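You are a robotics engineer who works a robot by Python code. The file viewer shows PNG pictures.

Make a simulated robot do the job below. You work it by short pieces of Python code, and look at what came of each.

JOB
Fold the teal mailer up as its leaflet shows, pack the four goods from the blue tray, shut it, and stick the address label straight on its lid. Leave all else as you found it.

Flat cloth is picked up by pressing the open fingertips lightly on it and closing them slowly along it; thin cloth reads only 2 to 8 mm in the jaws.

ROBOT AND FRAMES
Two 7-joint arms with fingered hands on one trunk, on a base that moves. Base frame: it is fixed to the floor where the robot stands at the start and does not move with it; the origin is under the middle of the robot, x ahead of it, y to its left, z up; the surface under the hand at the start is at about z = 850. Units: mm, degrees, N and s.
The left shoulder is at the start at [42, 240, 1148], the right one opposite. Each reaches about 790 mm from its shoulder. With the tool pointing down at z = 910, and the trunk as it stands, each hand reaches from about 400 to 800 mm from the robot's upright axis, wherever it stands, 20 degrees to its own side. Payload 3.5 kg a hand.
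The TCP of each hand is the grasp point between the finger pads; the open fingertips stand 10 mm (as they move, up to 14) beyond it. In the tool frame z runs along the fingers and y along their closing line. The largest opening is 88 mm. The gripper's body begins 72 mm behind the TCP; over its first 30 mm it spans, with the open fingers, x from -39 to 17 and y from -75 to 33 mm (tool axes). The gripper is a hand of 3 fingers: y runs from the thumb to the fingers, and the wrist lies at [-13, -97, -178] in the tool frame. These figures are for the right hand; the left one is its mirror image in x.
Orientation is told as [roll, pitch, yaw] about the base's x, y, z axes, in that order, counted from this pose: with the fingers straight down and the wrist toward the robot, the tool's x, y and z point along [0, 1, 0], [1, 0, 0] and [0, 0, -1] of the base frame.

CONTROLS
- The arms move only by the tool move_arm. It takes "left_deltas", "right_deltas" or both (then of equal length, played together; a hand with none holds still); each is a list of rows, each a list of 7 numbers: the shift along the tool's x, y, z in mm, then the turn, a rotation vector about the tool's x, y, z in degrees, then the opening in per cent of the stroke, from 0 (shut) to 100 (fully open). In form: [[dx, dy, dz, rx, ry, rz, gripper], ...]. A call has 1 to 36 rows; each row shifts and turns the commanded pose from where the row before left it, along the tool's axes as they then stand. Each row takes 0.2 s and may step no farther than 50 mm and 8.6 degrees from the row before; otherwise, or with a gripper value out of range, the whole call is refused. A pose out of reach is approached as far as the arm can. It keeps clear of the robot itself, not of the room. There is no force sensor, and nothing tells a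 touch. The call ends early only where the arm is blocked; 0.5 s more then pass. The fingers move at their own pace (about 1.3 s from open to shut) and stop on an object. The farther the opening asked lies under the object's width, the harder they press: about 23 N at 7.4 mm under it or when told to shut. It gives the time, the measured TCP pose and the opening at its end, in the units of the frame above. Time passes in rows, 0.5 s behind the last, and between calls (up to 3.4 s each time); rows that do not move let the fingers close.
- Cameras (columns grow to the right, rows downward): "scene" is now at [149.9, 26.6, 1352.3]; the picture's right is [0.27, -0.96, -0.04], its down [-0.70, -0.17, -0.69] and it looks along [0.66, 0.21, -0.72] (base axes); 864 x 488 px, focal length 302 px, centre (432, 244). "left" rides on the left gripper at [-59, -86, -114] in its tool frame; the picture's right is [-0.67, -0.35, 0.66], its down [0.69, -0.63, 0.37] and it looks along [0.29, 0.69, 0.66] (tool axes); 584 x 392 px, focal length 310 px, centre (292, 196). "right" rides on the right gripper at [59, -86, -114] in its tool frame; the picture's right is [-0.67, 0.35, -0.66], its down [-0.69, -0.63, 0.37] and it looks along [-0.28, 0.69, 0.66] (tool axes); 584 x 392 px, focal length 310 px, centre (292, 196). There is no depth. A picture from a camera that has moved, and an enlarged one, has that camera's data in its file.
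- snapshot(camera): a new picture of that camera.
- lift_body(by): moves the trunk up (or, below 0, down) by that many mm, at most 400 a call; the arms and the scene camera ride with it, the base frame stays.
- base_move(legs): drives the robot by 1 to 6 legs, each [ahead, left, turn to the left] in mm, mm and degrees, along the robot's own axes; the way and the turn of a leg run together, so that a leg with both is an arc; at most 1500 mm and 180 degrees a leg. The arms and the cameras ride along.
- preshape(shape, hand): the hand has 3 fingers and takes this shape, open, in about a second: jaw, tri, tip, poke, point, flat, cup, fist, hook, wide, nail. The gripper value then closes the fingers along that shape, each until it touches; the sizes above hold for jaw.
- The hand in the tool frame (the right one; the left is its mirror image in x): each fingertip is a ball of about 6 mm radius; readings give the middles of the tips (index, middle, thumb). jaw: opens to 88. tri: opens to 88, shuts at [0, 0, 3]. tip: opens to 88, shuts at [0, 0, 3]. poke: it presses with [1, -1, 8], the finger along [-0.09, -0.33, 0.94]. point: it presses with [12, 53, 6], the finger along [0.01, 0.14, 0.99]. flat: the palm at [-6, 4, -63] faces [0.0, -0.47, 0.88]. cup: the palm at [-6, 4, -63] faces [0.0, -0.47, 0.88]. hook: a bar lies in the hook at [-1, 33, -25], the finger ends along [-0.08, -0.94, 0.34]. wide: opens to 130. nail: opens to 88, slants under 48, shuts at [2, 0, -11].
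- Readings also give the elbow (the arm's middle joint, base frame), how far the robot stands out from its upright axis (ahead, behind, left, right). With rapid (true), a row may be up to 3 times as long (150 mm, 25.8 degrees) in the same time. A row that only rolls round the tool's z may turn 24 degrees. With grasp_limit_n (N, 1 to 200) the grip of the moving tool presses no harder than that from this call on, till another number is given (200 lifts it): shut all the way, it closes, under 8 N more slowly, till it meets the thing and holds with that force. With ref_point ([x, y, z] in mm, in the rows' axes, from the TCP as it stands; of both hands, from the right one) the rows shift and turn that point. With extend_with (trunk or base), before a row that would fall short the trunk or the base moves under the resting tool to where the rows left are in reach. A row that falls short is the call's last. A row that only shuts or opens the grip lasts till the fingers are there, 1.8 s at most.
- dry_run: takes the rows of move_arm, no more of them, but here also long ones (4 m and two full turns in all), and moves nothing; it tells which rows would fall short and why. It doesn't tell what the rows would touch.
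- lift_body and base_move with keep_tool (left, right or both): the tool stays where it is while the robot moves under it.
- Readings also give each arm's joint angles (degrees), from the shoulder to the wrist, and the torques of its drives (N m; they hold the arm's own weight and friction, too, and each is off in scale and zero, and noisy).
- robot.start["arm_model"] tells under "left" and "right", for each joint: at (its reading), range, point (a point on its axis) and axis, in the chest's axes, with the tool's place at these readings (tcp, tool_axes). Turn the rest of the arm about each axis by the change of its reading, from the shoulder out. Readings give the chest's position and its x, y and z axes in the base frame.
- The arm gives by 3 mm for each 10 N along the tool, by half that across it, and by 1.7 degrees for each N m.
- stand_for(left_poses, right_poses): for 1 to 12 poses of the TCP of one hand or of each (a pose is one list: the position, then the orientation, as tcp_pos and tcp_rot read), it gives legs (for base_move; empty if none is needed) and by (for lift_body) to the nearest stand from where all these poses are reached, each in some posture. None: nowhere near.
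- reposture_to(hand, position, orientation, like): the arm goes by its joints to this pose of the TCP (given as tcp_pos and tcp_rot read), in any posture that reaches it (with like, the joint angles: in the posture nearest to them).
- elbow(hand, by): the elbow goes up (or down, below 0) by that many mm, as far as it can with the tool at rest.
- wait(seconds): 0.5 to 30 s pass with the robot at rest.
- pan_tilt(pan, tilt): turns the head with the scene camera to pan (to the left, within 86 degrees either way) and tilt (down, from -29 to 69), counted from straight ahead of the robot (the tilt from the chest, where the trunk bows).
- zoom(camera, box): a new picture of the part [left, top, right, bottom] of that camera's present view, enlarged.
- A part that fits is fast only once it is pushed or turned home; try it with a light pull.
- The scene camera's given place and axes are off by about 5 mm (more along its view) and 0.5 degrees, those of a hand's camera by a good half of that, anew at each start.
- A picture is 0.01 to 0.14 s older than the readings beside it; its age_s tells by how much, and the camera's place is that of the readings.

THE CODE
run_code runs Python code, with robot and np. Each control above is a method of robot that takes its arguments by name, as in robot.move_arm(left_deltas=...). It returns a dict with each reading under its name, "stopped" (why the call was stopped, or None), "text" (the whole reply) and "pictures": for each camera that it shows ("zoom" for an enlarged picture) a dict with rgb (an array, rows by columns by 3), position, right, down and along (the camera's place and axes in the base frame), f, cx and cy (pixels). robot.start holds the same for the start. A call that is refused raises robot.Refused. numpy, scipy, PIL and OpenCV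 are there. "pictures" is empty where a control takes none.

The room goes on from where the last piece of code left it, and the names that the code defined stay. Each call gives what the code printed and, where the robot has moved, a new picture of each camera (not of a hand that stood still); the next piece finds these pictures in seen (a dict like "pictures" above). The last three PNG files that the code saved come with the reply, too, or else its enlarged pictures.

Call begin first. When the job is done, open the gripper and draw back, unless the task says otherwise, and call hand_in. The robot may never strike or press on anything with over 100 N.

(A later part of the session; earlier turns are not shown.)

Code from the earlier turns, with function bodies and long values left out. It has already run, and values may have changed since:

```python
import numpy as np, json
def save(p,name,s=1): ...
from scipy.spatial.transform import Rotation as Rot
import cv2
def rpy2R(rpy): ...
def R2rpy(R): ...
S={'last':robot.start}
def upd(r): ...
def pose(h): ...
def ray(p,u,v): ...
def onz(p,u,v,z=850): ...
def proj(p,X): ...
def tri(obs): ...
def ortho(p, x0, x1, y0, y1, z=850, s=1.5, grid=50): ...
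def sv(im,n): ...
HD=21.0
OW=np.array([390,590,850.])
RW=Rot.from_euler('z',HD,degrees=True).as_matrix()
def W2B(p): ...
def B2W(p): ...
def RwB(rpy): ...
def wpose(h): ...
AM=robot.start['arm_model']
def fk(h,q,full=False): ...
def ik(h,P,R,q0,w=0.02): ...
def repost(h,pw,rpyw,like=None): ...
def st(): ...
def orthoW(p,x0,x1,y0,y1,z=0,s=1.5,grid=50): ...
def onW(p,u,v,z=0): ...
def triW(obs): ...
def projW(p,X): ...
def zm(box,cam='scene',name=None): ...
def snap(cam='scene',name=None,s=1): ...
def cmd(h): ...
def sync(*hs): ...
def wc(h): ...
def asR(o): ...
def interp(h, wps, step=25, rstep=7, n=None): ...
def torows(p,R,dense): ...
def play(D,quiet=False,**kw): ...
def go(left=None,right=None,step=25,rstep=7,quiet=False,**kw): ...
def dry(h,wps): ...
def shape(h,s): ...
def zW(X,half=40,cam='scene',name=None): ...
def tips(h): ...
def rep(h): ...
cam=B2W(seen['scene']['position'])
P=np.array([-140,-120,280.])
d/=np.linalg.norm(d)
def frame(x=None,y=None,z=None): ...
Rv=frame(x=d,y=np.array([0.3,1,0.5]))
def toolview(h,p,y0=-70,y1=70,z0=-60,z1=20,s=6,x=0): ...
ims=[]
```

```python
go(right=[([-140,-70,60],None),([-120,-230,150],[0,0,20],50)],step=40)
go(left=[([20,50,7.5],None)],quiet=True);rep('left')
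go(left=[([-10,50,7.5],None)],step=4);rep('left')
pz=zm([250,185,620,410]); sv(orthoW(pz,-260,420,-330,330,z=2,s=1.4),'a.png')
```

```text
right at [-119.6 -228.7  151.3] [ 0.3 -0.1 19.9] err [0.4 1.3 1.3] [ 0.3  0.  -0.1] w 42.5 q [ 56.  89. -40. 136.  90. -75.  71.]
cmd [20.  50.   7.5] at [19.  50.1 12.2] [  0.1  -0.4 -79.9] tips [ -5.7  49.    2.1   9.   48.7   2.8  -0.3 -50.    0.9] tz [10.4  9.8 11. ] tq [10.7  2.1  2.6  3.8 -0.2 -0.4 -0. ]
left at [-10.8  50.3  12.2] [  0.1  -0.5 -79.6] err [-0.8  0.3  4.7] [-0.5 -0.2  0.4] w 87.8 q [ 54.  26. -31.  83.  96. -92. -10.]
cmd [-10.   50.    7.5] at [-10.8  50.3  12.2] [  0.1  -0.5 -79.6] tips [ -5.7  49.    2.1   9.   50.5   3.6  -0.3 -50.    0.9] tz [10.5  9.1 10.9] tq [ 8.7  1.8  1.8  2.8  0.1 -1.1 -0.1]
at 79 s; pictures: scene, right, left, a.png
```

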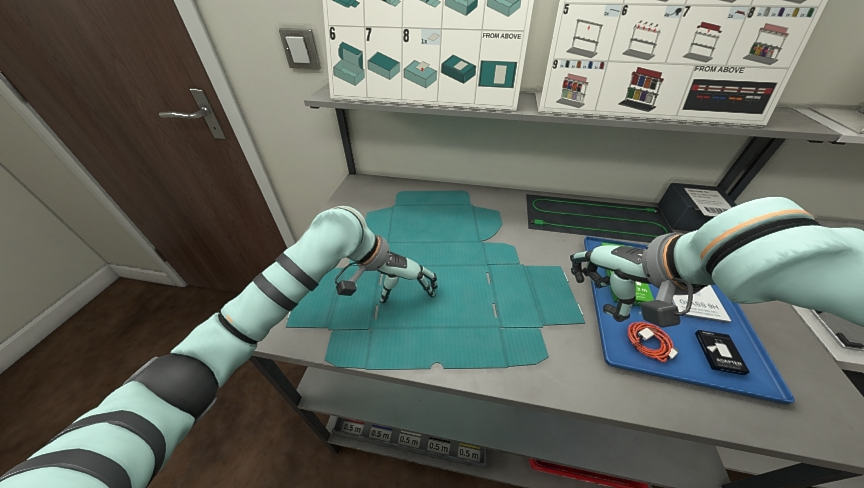

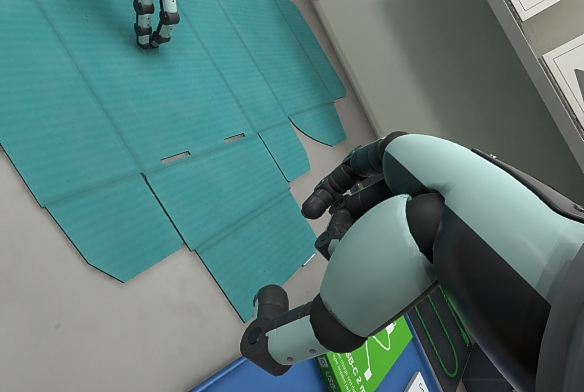

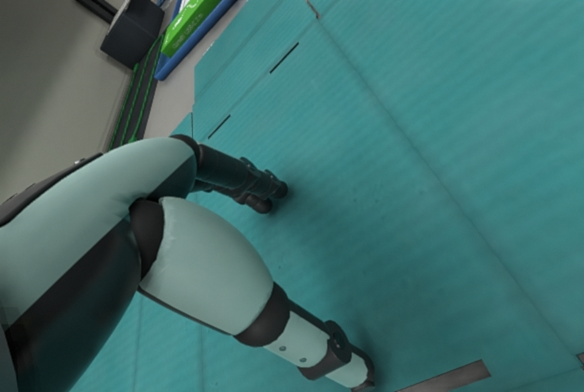

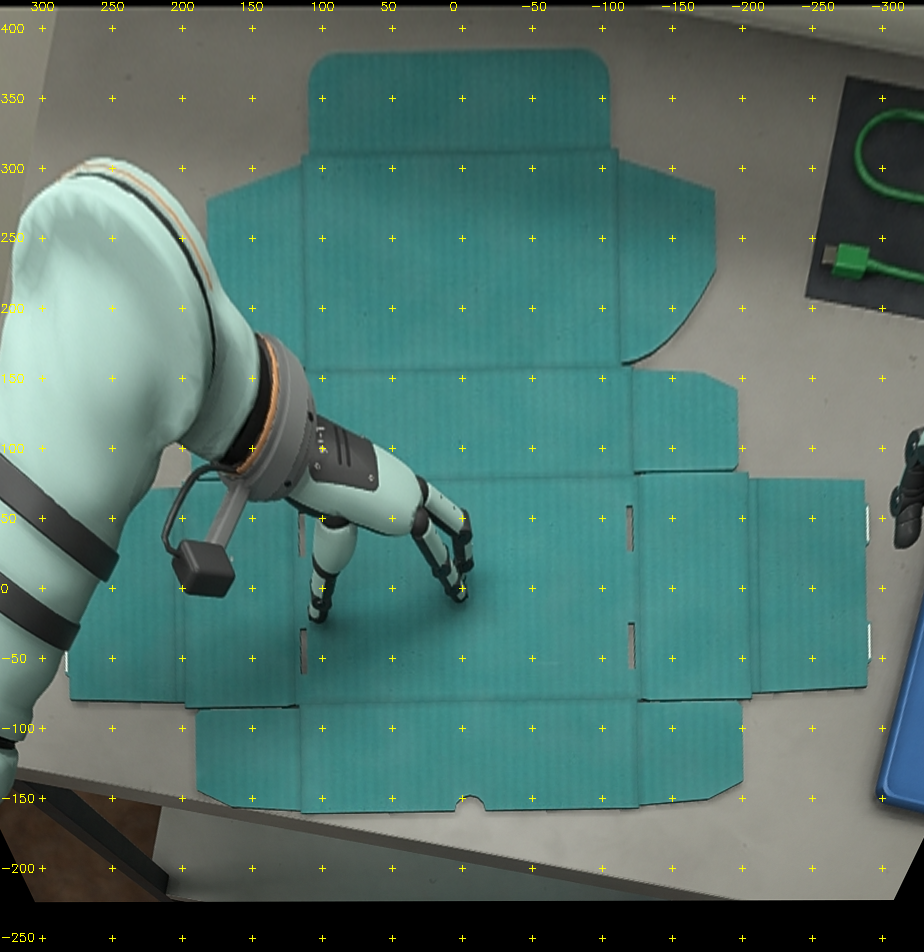

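```python
go(left=[([-10,50,60],None),([-40,130,120],[0,0,-60])],step=30)
go(right=[([-80,-130,150],[0,0,60])],step=40)
for s in ('point','poke','hook','fist','cup','wide','tip','flat'):
    r=shape('right',s); print(s,r['right_fingertips'],r['right_width'])
r=shape('left','flat'); print(r['left_fingertips'])
print(tips('left'),tips('right'))
zm([300,170,640,340],name='a.png')
```

```text
left at [-41.5 131.4 119.5] [  0.    0.3 -60.1] err [-1.5  1.4 -0.5] [ 0.3  0.1 -0.1] w 87.0 q [ 54.  46. -26. 107. 103. -98.  23.]
right at [ -77.1 -130.3  150.2] [ 0.2  0.  60. ] err [ 2.9 -0.3  0.2] [ 0.1  0.2 -0. ] w 42.5 q [ 66.  66. -44. 117. 108. -77.  25.]
point [[12.1, 55.1, -0.7], [-8.2, -7.0, -43.0], [17.4, 28.8, -22.8]] 0.0
poke [[0.6, 4.2, 3.7], [-6.6, -2.9, -35.7], [11.6, 1.9, -33.0]] 0.0
hook [[6.7, 27.3, -12.9], [-9.3, 33.3, -8.3], [40.1, 42.1, -35.9]] 40.3
fist [[3.8, -4.6, -44.7], [-8.0, -5.9, -44.6], [18.4, 17.4, -17.5]] 0.0
cup [[15.2, 80.7, -20.9], [-8.8, 86.0, -11.9], [46.1, 30.4, -28.0]] 53.6
wide [[5.2, 71.7, -13.0], [-9.0, 73.8, -11.8], [3.9, -64.9, -6.8]] 107.0
tip [[0.6, 50.2, 1.0], [-7.4, -3.0, -37.8], [1.8, -51.8, 1.2]] 80.8
flat [[10.0, 81.3, -20.5], [-8.9, 86.6, -13.1], [41.5, 44.5, -38.4]] 0.2
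[[-9.6, 78.1, -17.5], [8.5, 85.6, -12.7], [-40.5, 42.9, -37.6]]
[[-10.2  59.  137.3]
 [  9.2  61.6 132.5]
 [-54.5  74.  157.6]] [[-45.3 -55.6 171.7]
 [-25.3 -57.5 166.7]
 [-83.  -72.9 190. ]]
at 94 s; pictures: scene, right, left, a.png
```

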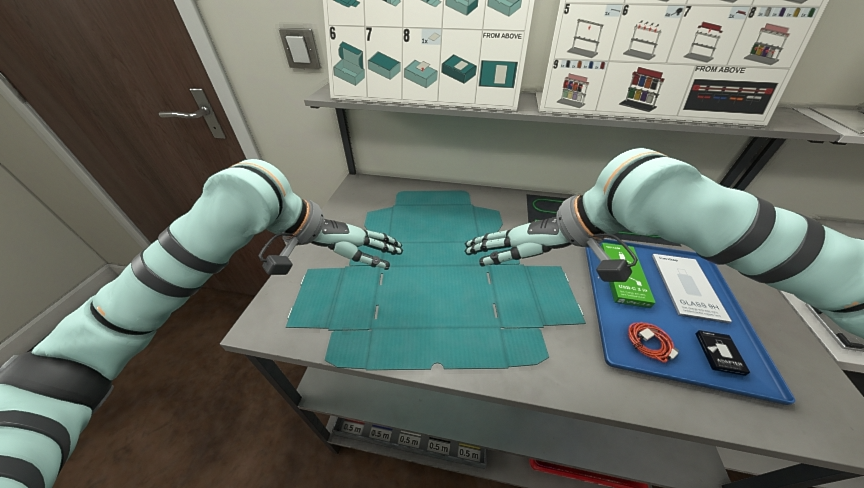

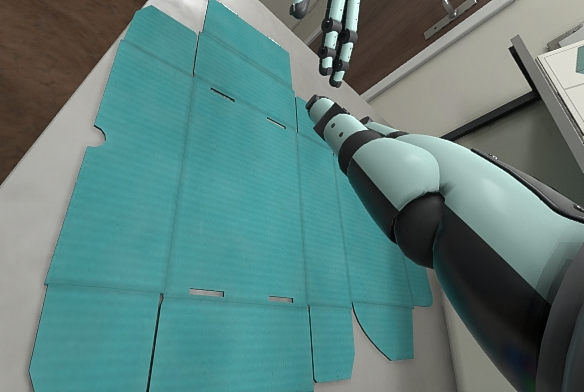

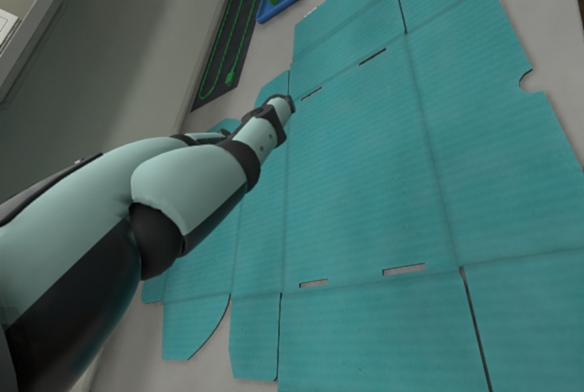

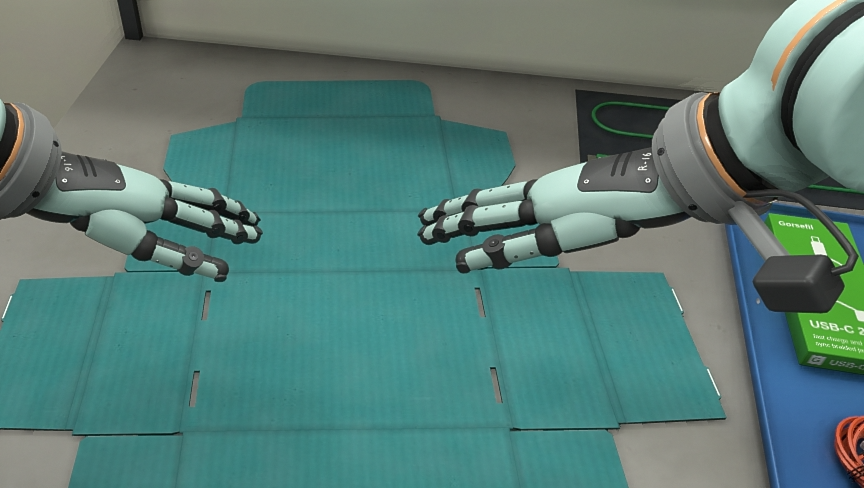

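```python
def at(X,ori,t): return np.asarray(X,float)-asR(ori)@np.asarray(t,float)
def mir(h,t): 
    t=np.array(t,float); 
    if h=='left': t[0]=-t[0]
    return t
def jac(h,X):
    q=S['last'][h+'_joint angles'];m=AM[h];T=np.eye(4);J=[]
    r=S['last'];C=np.array(r['chest axes']).T;c=np.array(r['chest position'])
    for i in range(7):
        a=np.array(m['axis'][i]);a/=np.linalg.norm(a);p=np.array(m['point'][i])
        pw=B2W(c+C@(T[:3,:3]@p+T[:3,3]));aw=RW.T@C@T[:3,:3]@a
        J.append(np.cross(aw,np.asarray(X)-pw)/1000)
        R=Rot.from_rotvec(a*np.radians(q[i]-m['at'][i])).as_matrix()
        Ti=np.eye(4);Ti[:3,:3]=R;Ti[:3,3]=p-R@p;T=T@Ti
    return np.array(J)
TQ0={}
def tare(*hs):
    for h in hs: TQ0[h]=np.array(S['last'][h+'_joint torques'])
SIG=np.array([.6,.6,.35,.4,.06,.06,.05])
def force(h,X=None):
    if X is None: X=wpose(h)[0]
    J=jac(h,X);d=np.array(S['last'][h+'_joint torques'])-TQ0[h]
    return -np.linalg.lstsq(J/SIG[:,None],d/SIG,rcond=None)[0]
FL=np.array([-8.7,86,-13.])
oL=[0,0,-55];oR=[0,0,55]
def both(XL,XR,**kw): return go(left=[(at(XL,oL,mir('left',FL)),oL)],right=[(at(XR,oR,FL),oR)],**kw)
both([55,85,60],[55,-90,60],step=30)
both([55,85,16],[55,-90,16],step=15,quiet=True);tare('left','right')
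for z in (11,9,7,5):
    both([55,85,z],[55,-90,z],quiet=True)
    print(z,[ (tips(h)[1],force(h,tips(h)[1])) for h in ('left','right')])
```

```text
left at [ -1.2 152.1  46.2] [  0.1  -0.1 -55.2] err [ 0.3  1.7 -0.8] [-0.  -0.1 -0.2] w 0.0 q [ 48.  41. -26.  96.  92. -90.  12.]
right at [  -0.1 -156.9   47.4] [ 0.2  0.2 55.1] err [ 1.3 -1.4  0.4] [-0.   0.3  0.1] w 0.1 q [ 58.  56. -46.  97.  98. -69.   9.]
11 [(array([56.6, 83.9, 14.7]), array([-0.1,  0.4, -0.4])), (array([ 57.6, -89.4,  11.6]), array([ 0.9, -0.1, -0.3]))]
9 [(array([56.9, 85.8, 13.5]), array([-0.6,  0.7,  0.1])), (array([ 58. , -89.5,  11.4]), array([ 0.8, -0.1, -0.3]))]
7 [(array([55.9, 84.2, 10.8]), array([-0.6,  0.8,  0.2])), (array([ 57.4, -90.2,   9.2]), array([ 1.5,  0.7, -1. ]))]
5 [(array([56.2, 85.7,  9.1]), array([-0.1,  0.4,  0.1])), (array([ 58.3, -88.8,   9.1]), array([-0.1, -0.4,  0.4]))]
at 100 s; pictures: scene, right, left
```

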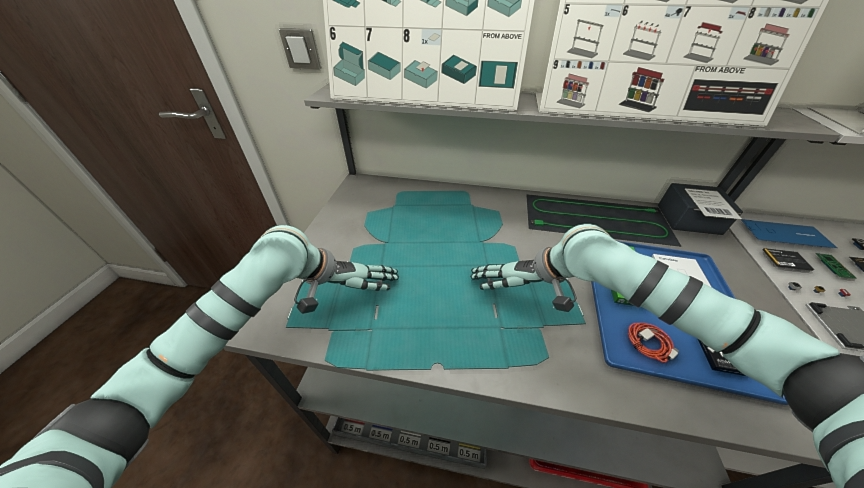

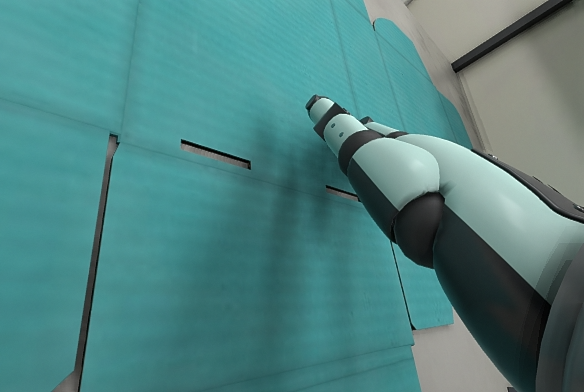

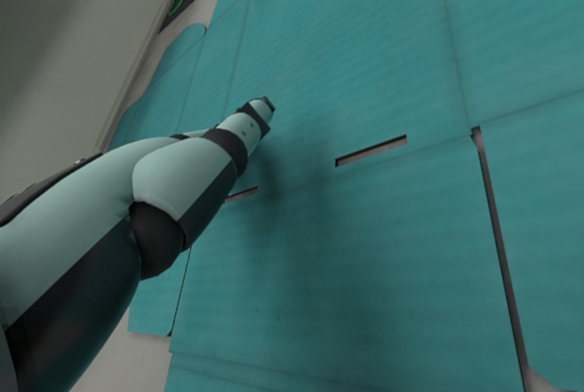

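```python
for z in (3,1,-1,-3):
    both([55,85,z-1],[55,-90,z],quiet=True)
    F=[force(h,tips(h)[1]) for h in ('left','right')]
    print(z,[ (tips(h)[1]) for h in ('left','right')],F)
    if min(F[0][2],F[1][2])>3: break
zz=z
```

```text
3 [array([55.9, 84.1,  7.2]), array([ 58.9, -89.1,   7.8])] [array([-0.6,  0.7,  1.2]), array([ 1.4, -0.2,  1.3])]
1 [array([56.1, 83.8,  7.1]), array([ 58.4, -88.2,   4.9])] [array([-1.2,  1.4,  3. ]), array([ 0.8, -0.9,  2.3])]
-1 [array([55.1, 83.9,  7.9]), array([ 57.6, -88. ,   6.2])] [array([-0.1,  0.7,  3.6]), array([ 0.5, -1.1,  5. ])]
at 102 s; pictures: scene, right, left
```

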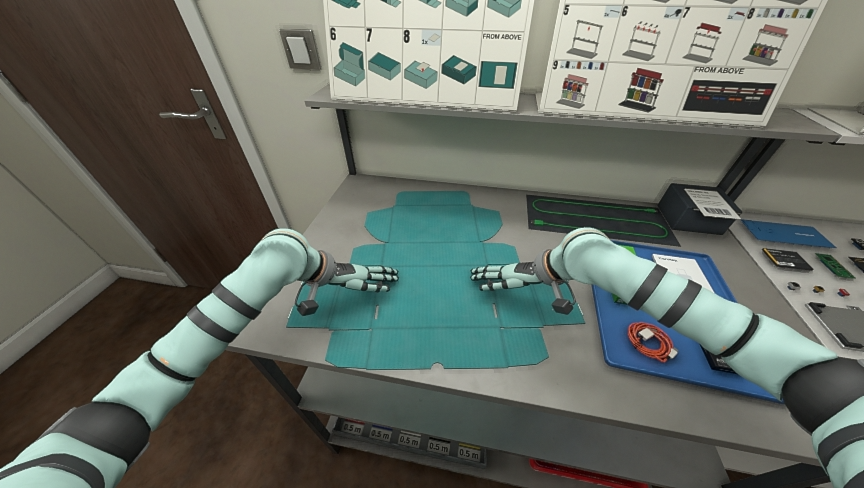

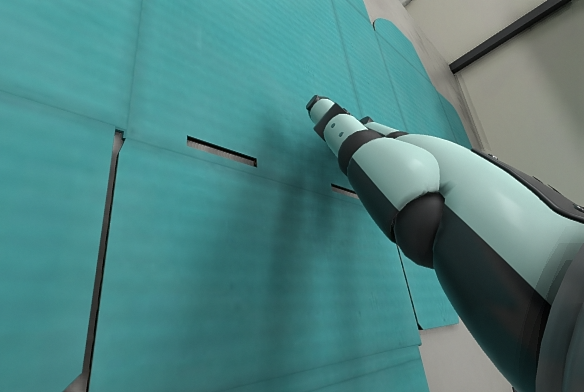

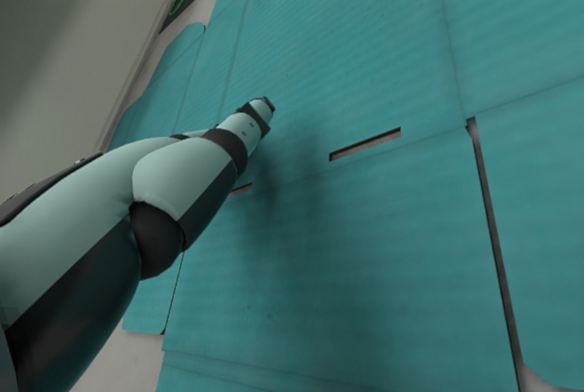

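```python
both([25,93,-2],[25,-82,-1],step=4)
print([force(h,tips(h)[1]) for h in ('left','right')])
pz=zm([250,185,620,410]); sv(orthoW(pz,-260,420,-330,330,z=2,s=1.4),'a.png')
```

```text
left at [-32.  160.  -10.9] [  0.3  -0.7 -55.1] err [-0.5  1.5  4.1] [-0.4 -0.6 -0.1] w 0.0 q [ 38.  40. -25. 100.  84. -83.   7.]
right at [ -30.1 -150.3  -12.3] [ 0.1 -1.  54.5] err [ 1.4 -2.9  1.7] [ 0.9 -0.5 -0.5] w 0.1 q [ 49.  54. -47. 101.  87. -62.  10.]
[array([ 2.3, -1.2,  5.1]), array([ 3. , -0.3,  6.4])]
at 104 s; pictures: scene, right, left, a.png
```

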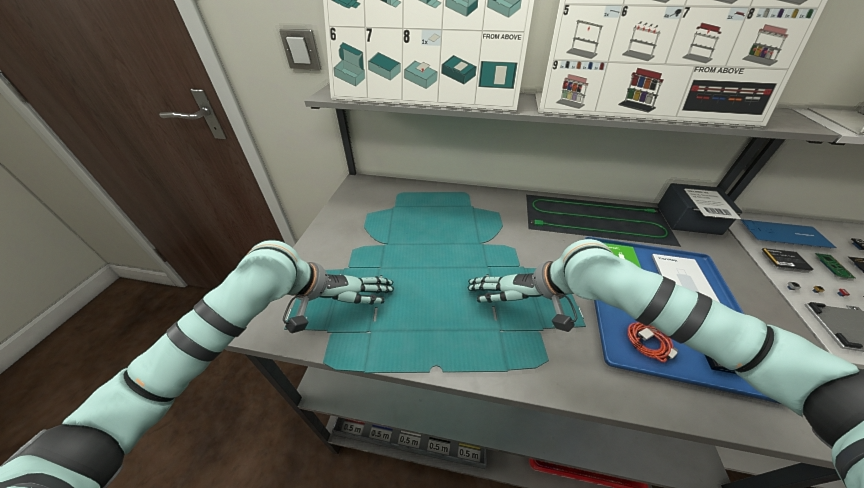

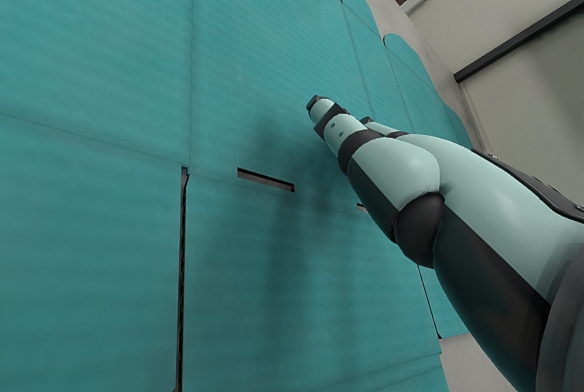

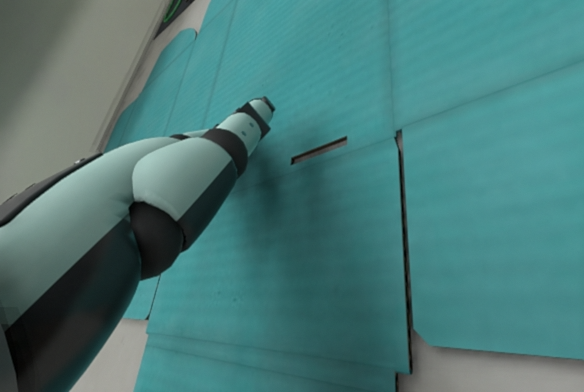

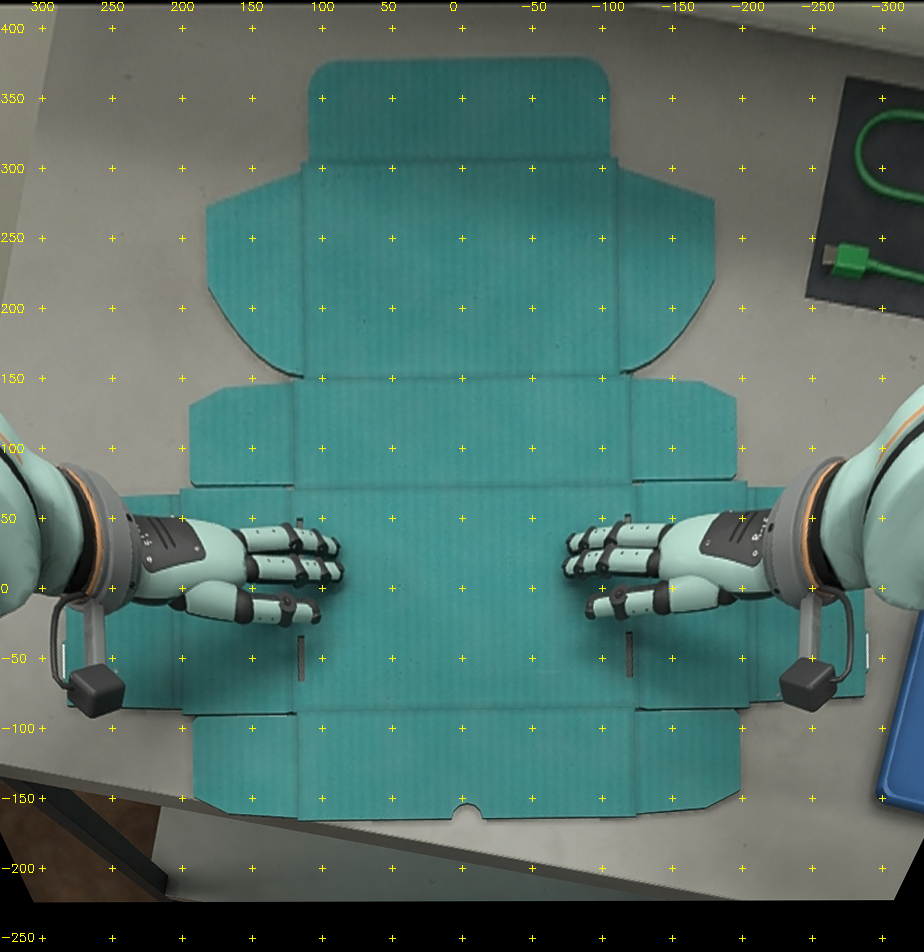

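```python
both([25,93,50],[25,-82,50],step=20,quiet=True)
go(left=[([60,235,100],[0,4,-10])],right=[([60,-240,100],[0,4,10])],step=30)
shape('left','nail');shape('right','nail')
NI=np.array([1,20.5,-11.]);NT=np.array([1.3,-22.5,-11.5])
oL=[0,4,-5];oR=[0,4,0]
def bothI(XL,XR,g=35,**kw): return go(left=[(at(XL,oL,mir('left',NI)),oL,g)],right=[(at(XR,oR,NI),oR,g)],**kw)
bothI([85,240,60],[90,-245,60])
bothI([85,240,16],[90,-245,16],step=15,quiet=True);tare('left','right')
for z in (10,8,6):
    bothI([85,240,z],[90,-245,z],quiet=True)
    print(z,[ (tips(h)[0],force(h,tips(h)[0])) for h in ('left','right')])
```

```text
left at [ 59.  235.7 101.6] [ 0.2  4.1 -9.9] err [-1.   0.7  1.6] [0.2 0.1 0.1] w 0.0 q [  57.   46.  -26.   92.   80. -101.   58.]
right at [  61.  -241.9   98.7] [0.  4.1 9.8] err [ 1.  -1.9 -1.3] [-0.   0.1 -0.2] w 0.1 q [ 66.  60. -48.  92.  86. -82.  58.]
left at [ 61.9 244.6  51.7] [ 0.2  3.8 -5. ] err [-2.1  1.7  1.2] [ 0.2 -0.2 -0. ] w 40.3 q [ 52.  44. -28.  90.  71. -95.  59.]
right at [  70.1 -250.1   49.7] [ 0.2  4.  -0. ] err [ 1.3 -4.1 -0.8] [ 0.2 -0.  -0. ] w 38.0 q [ 63.  57. -51.  89.  77. -80.  68.]
10 [(array([ 86.1, 240.2,   9.9]), array([ 0.3, -0.4,  0.1])), (array([  90.4, -247.9,    9.9]), array([ 0.2, -0.3,  0.4]))]
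8 [(array([ 85.5, 240.6,   8. ]), array([ 0. , -0.2,  0.3])), (array([  90.8, -248.6,    7.2]), array([-0.7, -0.3,  1.2]))]
6 [(array([ 85.2, 240.8,   5.8]), array([-0.9,  0. ,  1.1])), (array([  91.7, -247.6,    6.9]), array([ 0.1, -1.4,  2.7]))]
at 113 s; pictures: scene, right, left
```

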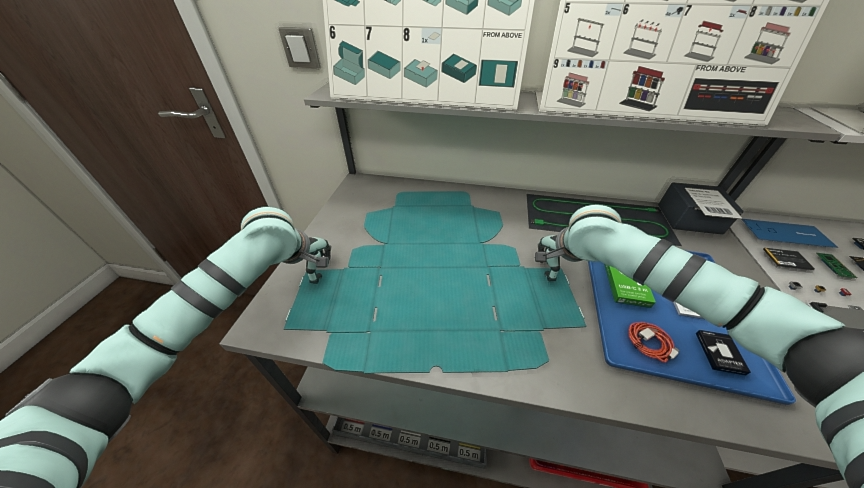

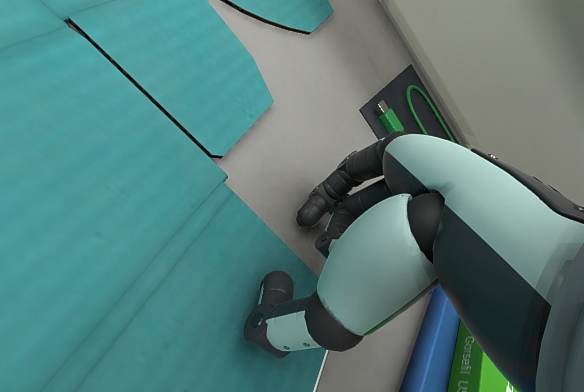

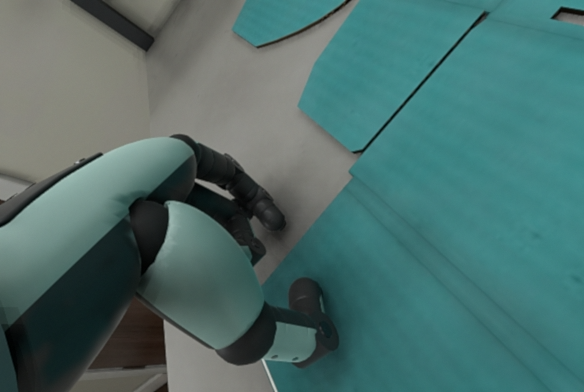

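```python
oL=[0,7,-5];oR=[0,7,0]
bothI([70,240,5],[75,-245,5.5],step=4,quiet=True)
bothI([42,238,5],[8,-243,5.5],step=5)
print([ (tips(h)[0],force(h,tips(h)[0])) for h in ('left','right')])
pz=zm([250,185,620,410]); sv(orthoW(pz,-260,420,-330,330,z=2,s=1.4),'a.png')
```

```text
left at [ 18.7 244.1  -1.6] [-0.1  6.7 -5. ] err [-1.8  3.2  1.8] [-0.1 -0.3  0. ] w 29.8 q [ 44.  45. -29.  96.  68. -93.  61.]
right at [ -13.6 -245.5   -2.8] [-0.   7.  -0.1] err [ 0.1 -1.5  0.1] [-0.   0.  -0.1] w 31.3 q [ 53.  63. -52. 106.  71. -81.  79.]
[(array([ 40.1, 241.6,   6.5]), array([-0.1, -0. ,  3.2])), (array([   7.8, -244.7,    5.2]), array([1.7, 0.8, 4.6]))]
at 118 s; pictures: scene, right, left, a.png
```

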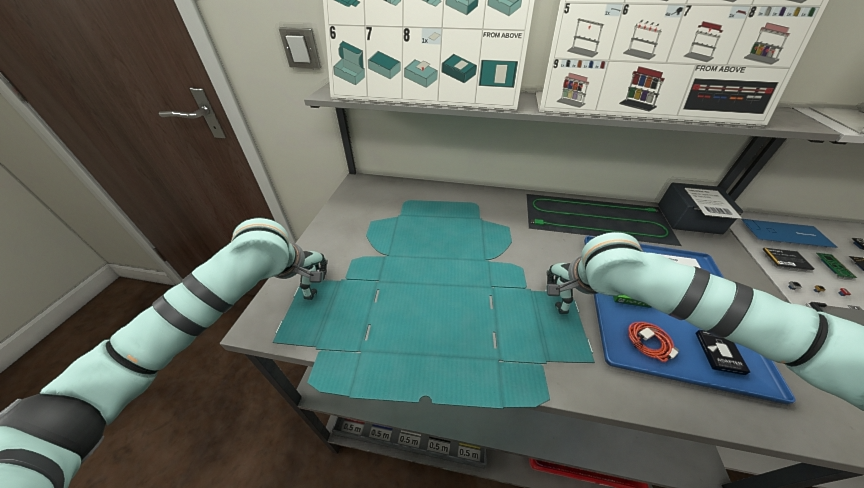

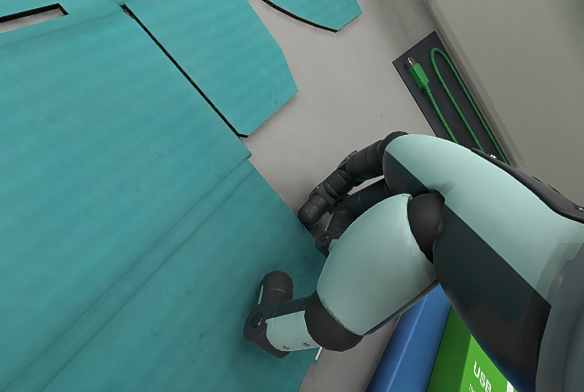

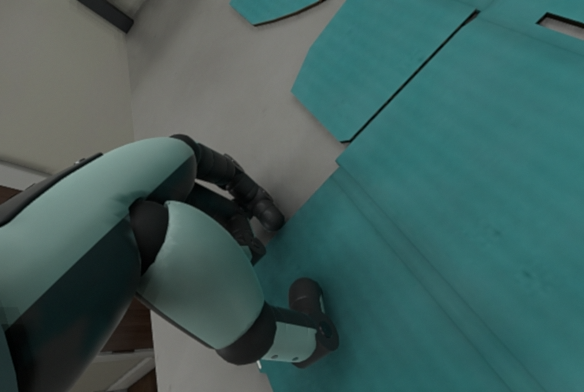

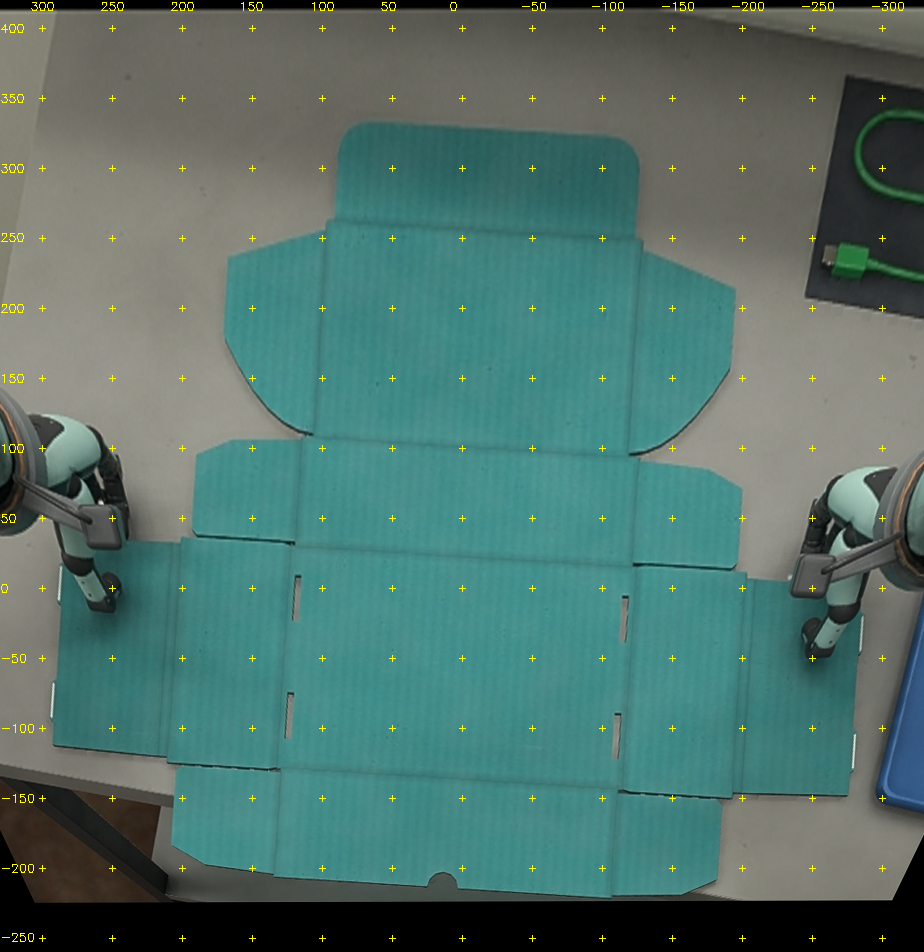

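```python
oL=[0,7,-10];oR=[0,7,-3]
bothI([-3,243,5],[-92,-232,5.5],step=5)
print([ (tips(h)[0],force(h,tips(h)[0])) for h in ('left','right')])
bothI([5,243,60],[-84,-232,60],step=15,quiet=True)
r=upd(robot.pan_tilt(pan=0,tilt=45))
pz=zm([230,150,640,420]); sv(orthoW(pz,-330,330,-330,350,z=2,s=1.4),'a.png')
```

```text
left at [-26.  249.8  -2. ] [ 0.   7.  -9.8] err [-1.8  2.1  1.4] [-0.   0.   0.2] w 31.0 q [ 37.  50. -27. 107.  71. -94.  60.]
right at [-113.8 -235.    -3. ] [-0.1  7.  -3.3] err [-0.1 -3.2 -0.1] [-0.1  0.  -0.3] w 30.5 q [ 45.  70. -52. 128.  67. -90. 100.]
[(array([ -3.2, 244.9,   5.8]), array([-0.5, -0.5,  2.9])), (array([ -91.3, -235.3,    4.2]), array([1.9, 1.6, 7.4]))]
at 125 s; pictures: scene, right, left, a.png
```

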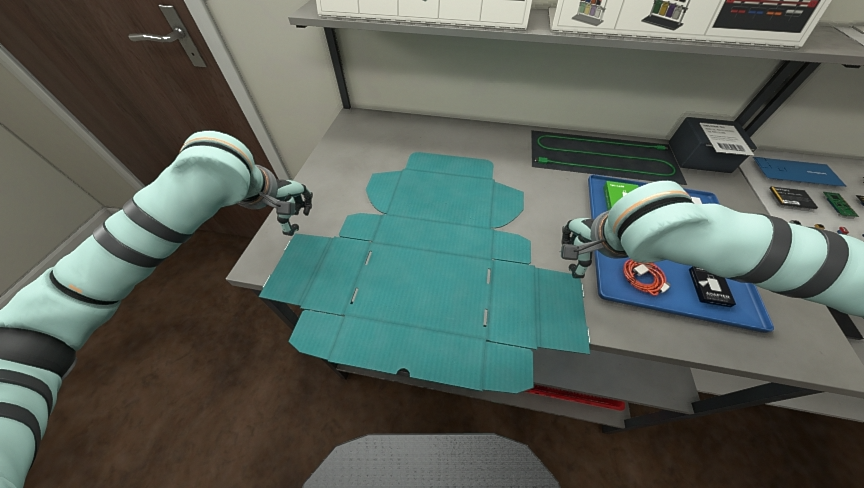

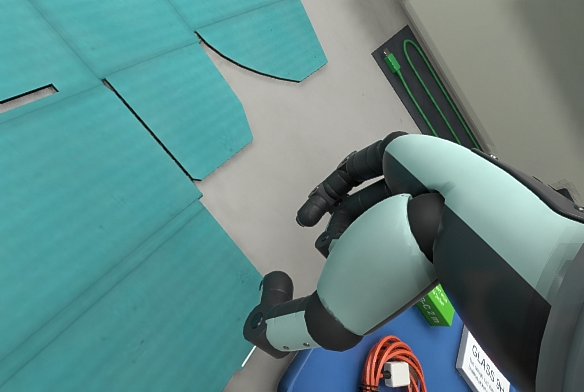

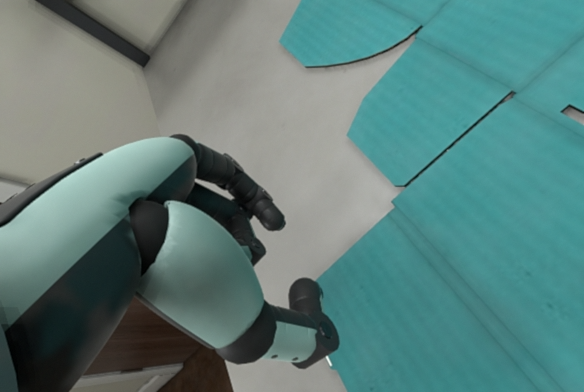

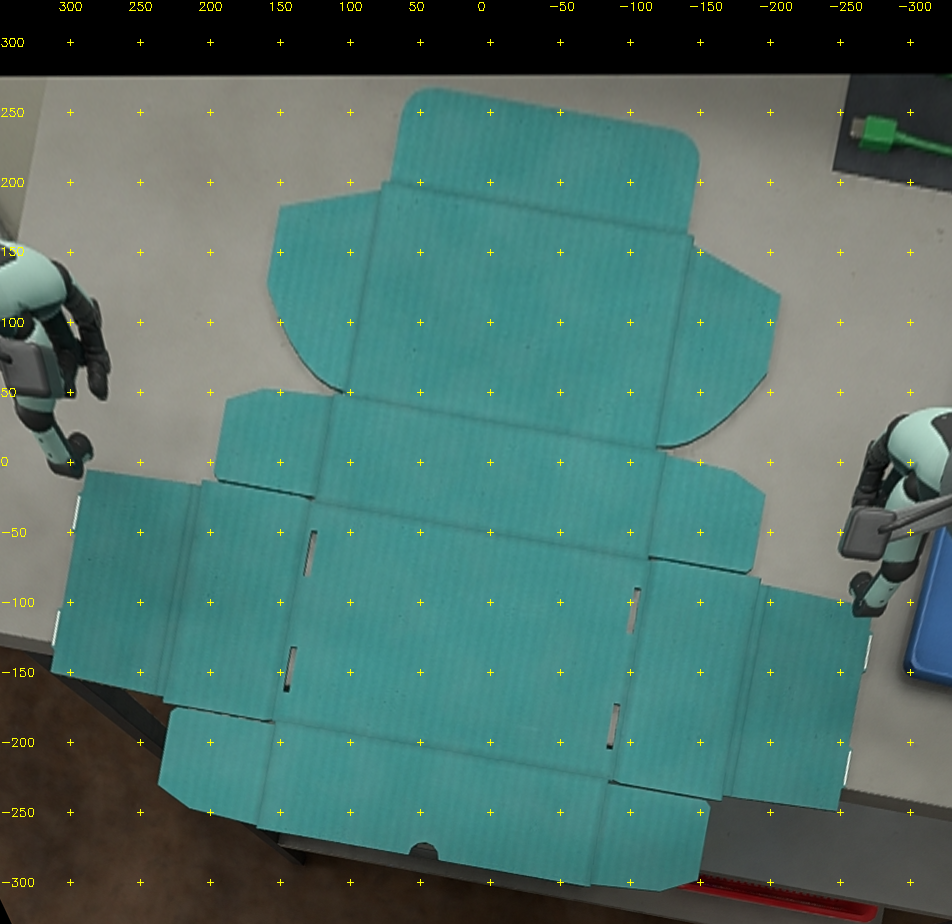

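```python
go(left=[([-60,280,150],[0,0,-20])],right=[([-80,-260,150],[0,0,20])],step=40,quiet=True)
def setW(o,hd):
    global OW,HD,RW
    OW=np.array([o[0],o[1],850.]);HD=hd;RW=Rot.from_euler('z',HD,degrees=True).as_matrix()
setW(W2B([-126.6,20.4,0]),10.6); print(OW)
def baseW():
    x,y,h=S['last']['robot x, y, heading']; p=B2W([x,y,850]); return p[0],p[1],h-HD
def drive(u,v,hd=0,**kw):
    x,y,h=S['last']['robot x, y, heading'];T=W2B([u,v,0]);c,s=np.cos(np.radians(h)),np.sin(np.radians(h))
    dx,dy=T[0]-x,T[1]-y;legs=[[float(c*dx+s*dy),float(-s*dx+c*dy),0.]]
    if abs(hd+HD-h)>0.7: legs.append([0.,0.,float(hd+HD-h)])
    r=upd(robot.base_move(legs=legs,**kw)); sync(); print('base',np.array(baseW()),r['stopped']); return r
drive(-590,0)
r=upd(robot.pan_tilt(pan=0,tilt=38)); st()
pz=zm([250,160,620,400]); sv(orthoW(pz,-200,420,-330,330,z=2,s=1.5),'a.png')
```

```text
[264.5 563.7 850. ]
base [-598.3   -2.     0.1] None
left W [-112.4  280.   151.4] [ -0.1  -0.2 -19.8] w 30.7 nail q [ 38.  67. -11. 121.  97. -98.  56.] elb [-399.  503.  213.]
right W [-132.  -265.   148.3] [ 0.2  0.1 19.6] w 31.2 nail q [ 52.  88. -36. 126.  94. -73.  58.] elb [-417. -521.  317.]
t 129.9 stopped None chest [-580.4    1.   296.7]
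at 130 s; pictures: scene, right, left, a.png
```

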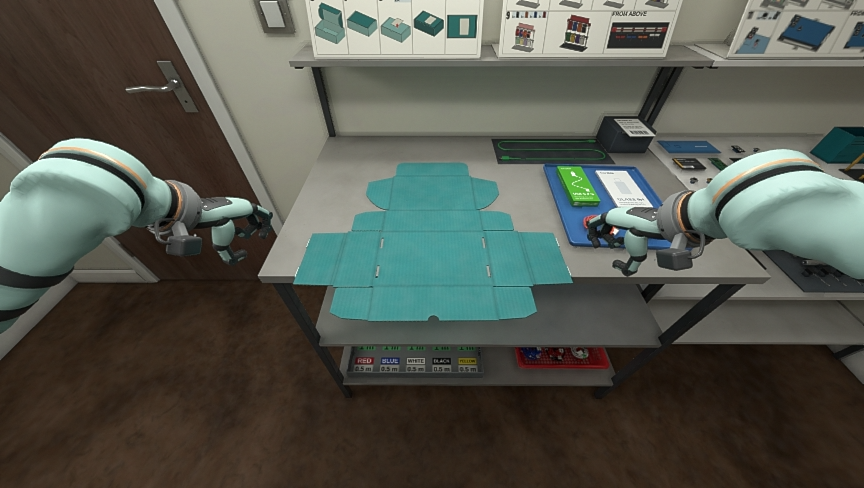

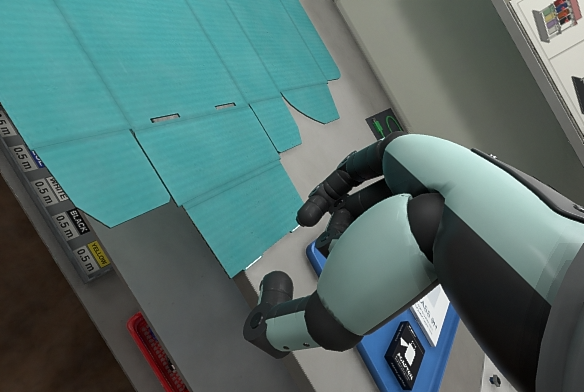

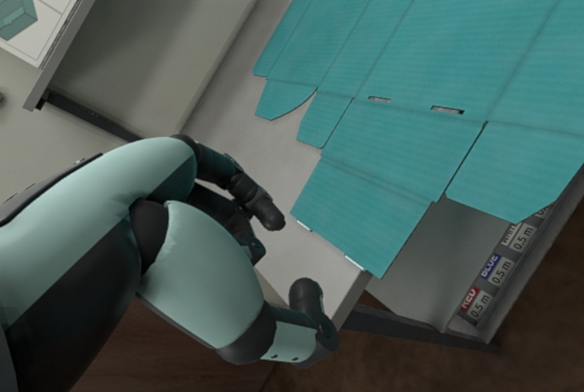

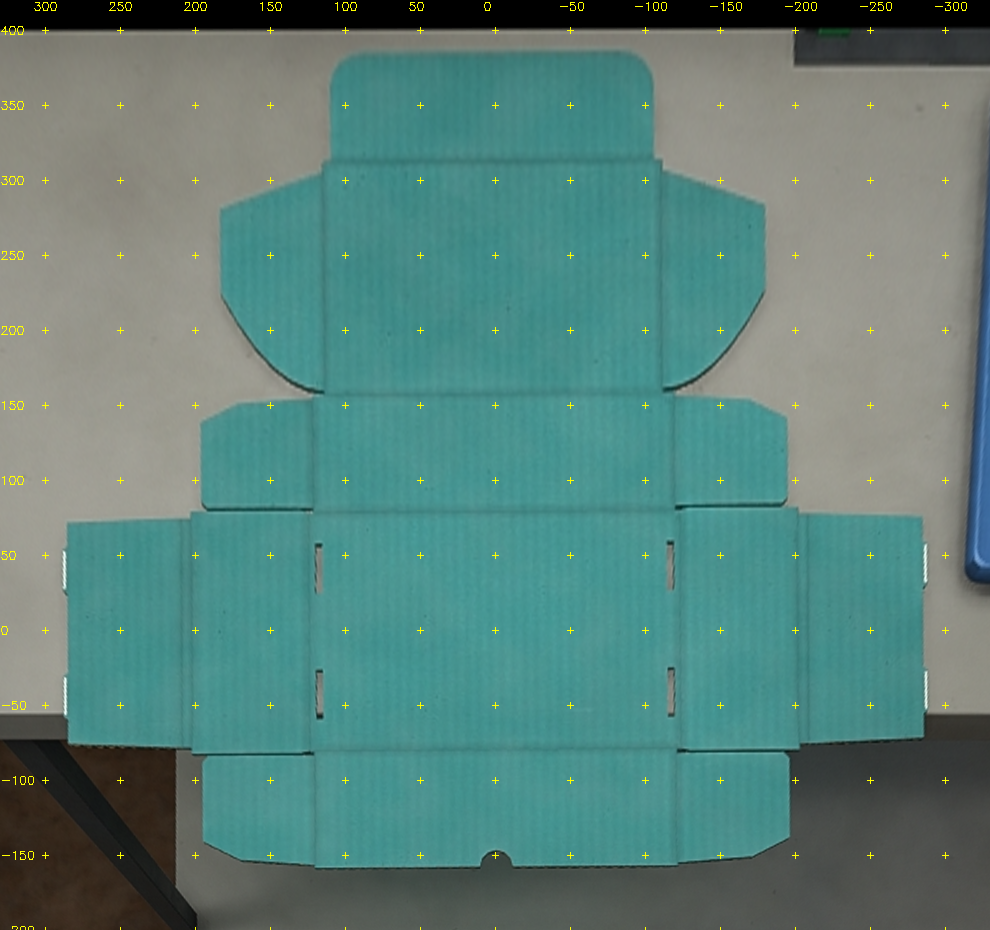

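```python
shape('left','jaw')
oR=[0,-30,5];NT50=np.array([0.6,-28,-11.])
go(left=[([15,55,100],[0,0,-80]),([15,55,22],None)],step=35);tare('left')
go(left=[([15,55,6.5],None)],step=6);print(force('left'))
print(dry('right',[(at([-180,-40,60],oR,NT50),oR),(at([-180,-40,-14],oR,NT50),oR)]))
go(right=[(at([-180,-100,100],oR,NT50),oR,50),(at([-178,-40,50],oR,NT50),oR)],step=30)
go(right=[(at([-176,-40,-13],oR,NT50),oR)],step=15);print(tips('right'));tare('right')
```

```text
left at [13.  53.8 24.1] [ -0.2   0.2 -79.6] err [-2.  -1.2  2.1] [0.2 0.2 0.4] w 82.0 q [ 66.  20. -28.  56.  99. -92. -24.]
left at [12.9 52.7 11.5] [ -0.1  -0.8 -79.5] err [-2.1 -2.3  5. ] [-0.8 -0.   0.5] w 81.7 q [ 66.  20. -28.  54.  98. -90. -27.]
[ 1.7 -0.7  9.8]
every row is in reach
right fingertips at the last pose, as now bent (base frame): [[136.0, 503.0, 861.0], [105.0, 485.0, 873.0], [99.0, 493.0, 840.0]]
right at [-147.4  -39.1   55.8] [ -0.1 -29.8   5. ] err [ 0.9 -1.1  1.3] [-0.1  0.2 -0. ] w 44.0 q [  49.   34.  -66.  130.   25. -118.  116.]
right at [-145.3  -37.9   -8.9] [ -0.  -29.8   5. ] err [ 1.   0.1 -0.4] [-0.   0.2 -0. ] w 44.0 q [  47.   34.  -74.  122.   13. -107.  119.]
[[-127.2  -35.8   13.8]
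 [-166.5  -47.5   23.5]
 [-176.6  -40.7  -14.2]]
at 140 s; pictures: scene, right, left
```

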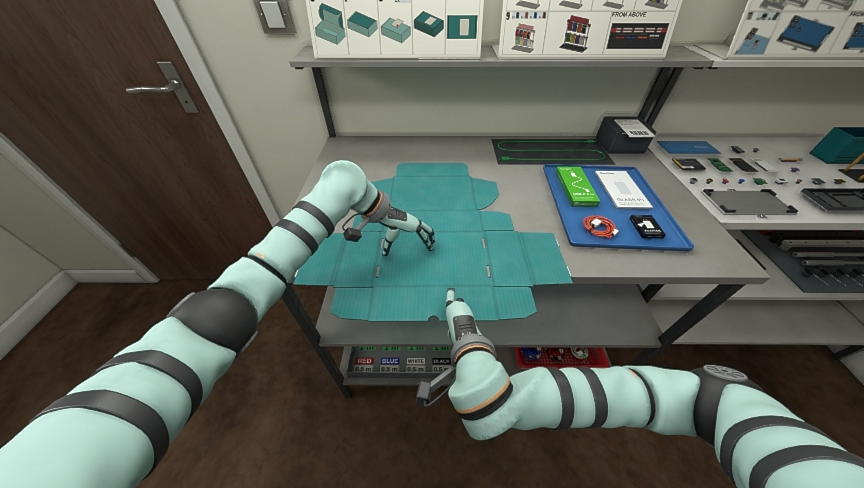

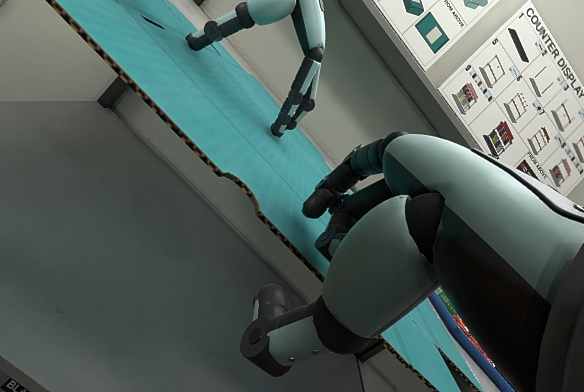

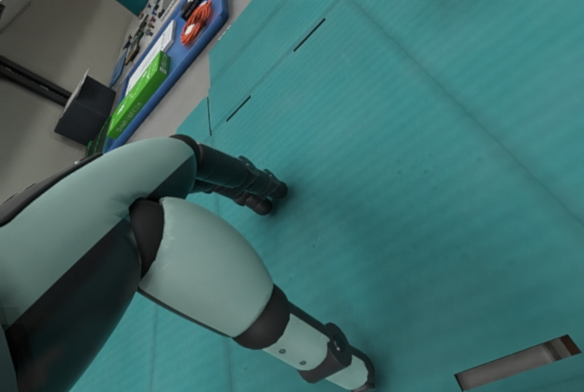

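```python
def fpt(th,rho=66,off=7,v=-40,u0=-79.5):
    t=np.radians(th); return np.array([u0-rho*np.cos(t)-off*np.sin(t),v,1+rho*np.sin(t)-off*np.cos(t)])
go(right=[(at(fpt(-5),oR,NT50),oR)],step=8,quiet=True);tare('right')
prev=-5
for th in (15,40,65,90):
    go(right=[(at(fpt(a),oR,NT50),oR) for a in np.linspace(prev,th,6)[1:]],step=10,quiet=True);prev=th
    X=tips('right')[2];print(th,X,force('right',X),force('left'))
zm([290,170,580,340],name='a.png')
```

```text
15 [-145.7  -41.4   10.5] [-0.3 -0.4 -2.9] [ 3.  -2.8 11.4]
40 [-135.3  -42.3   37.5] [-6.5 -2.8 -3.4] [ 4.6 -0.7 15.2]
65 [-114.4  -41.6   59.3] [-4.5 -2.6 -3.2] [ 5.3 -3.  12. ]
90 [-87.7 -40.5  68.2] [-5.3 -1.4 -2.4] [ 6.  -4.1 10.6]
at 151 s; pictures: scene, right, left, a.png
```

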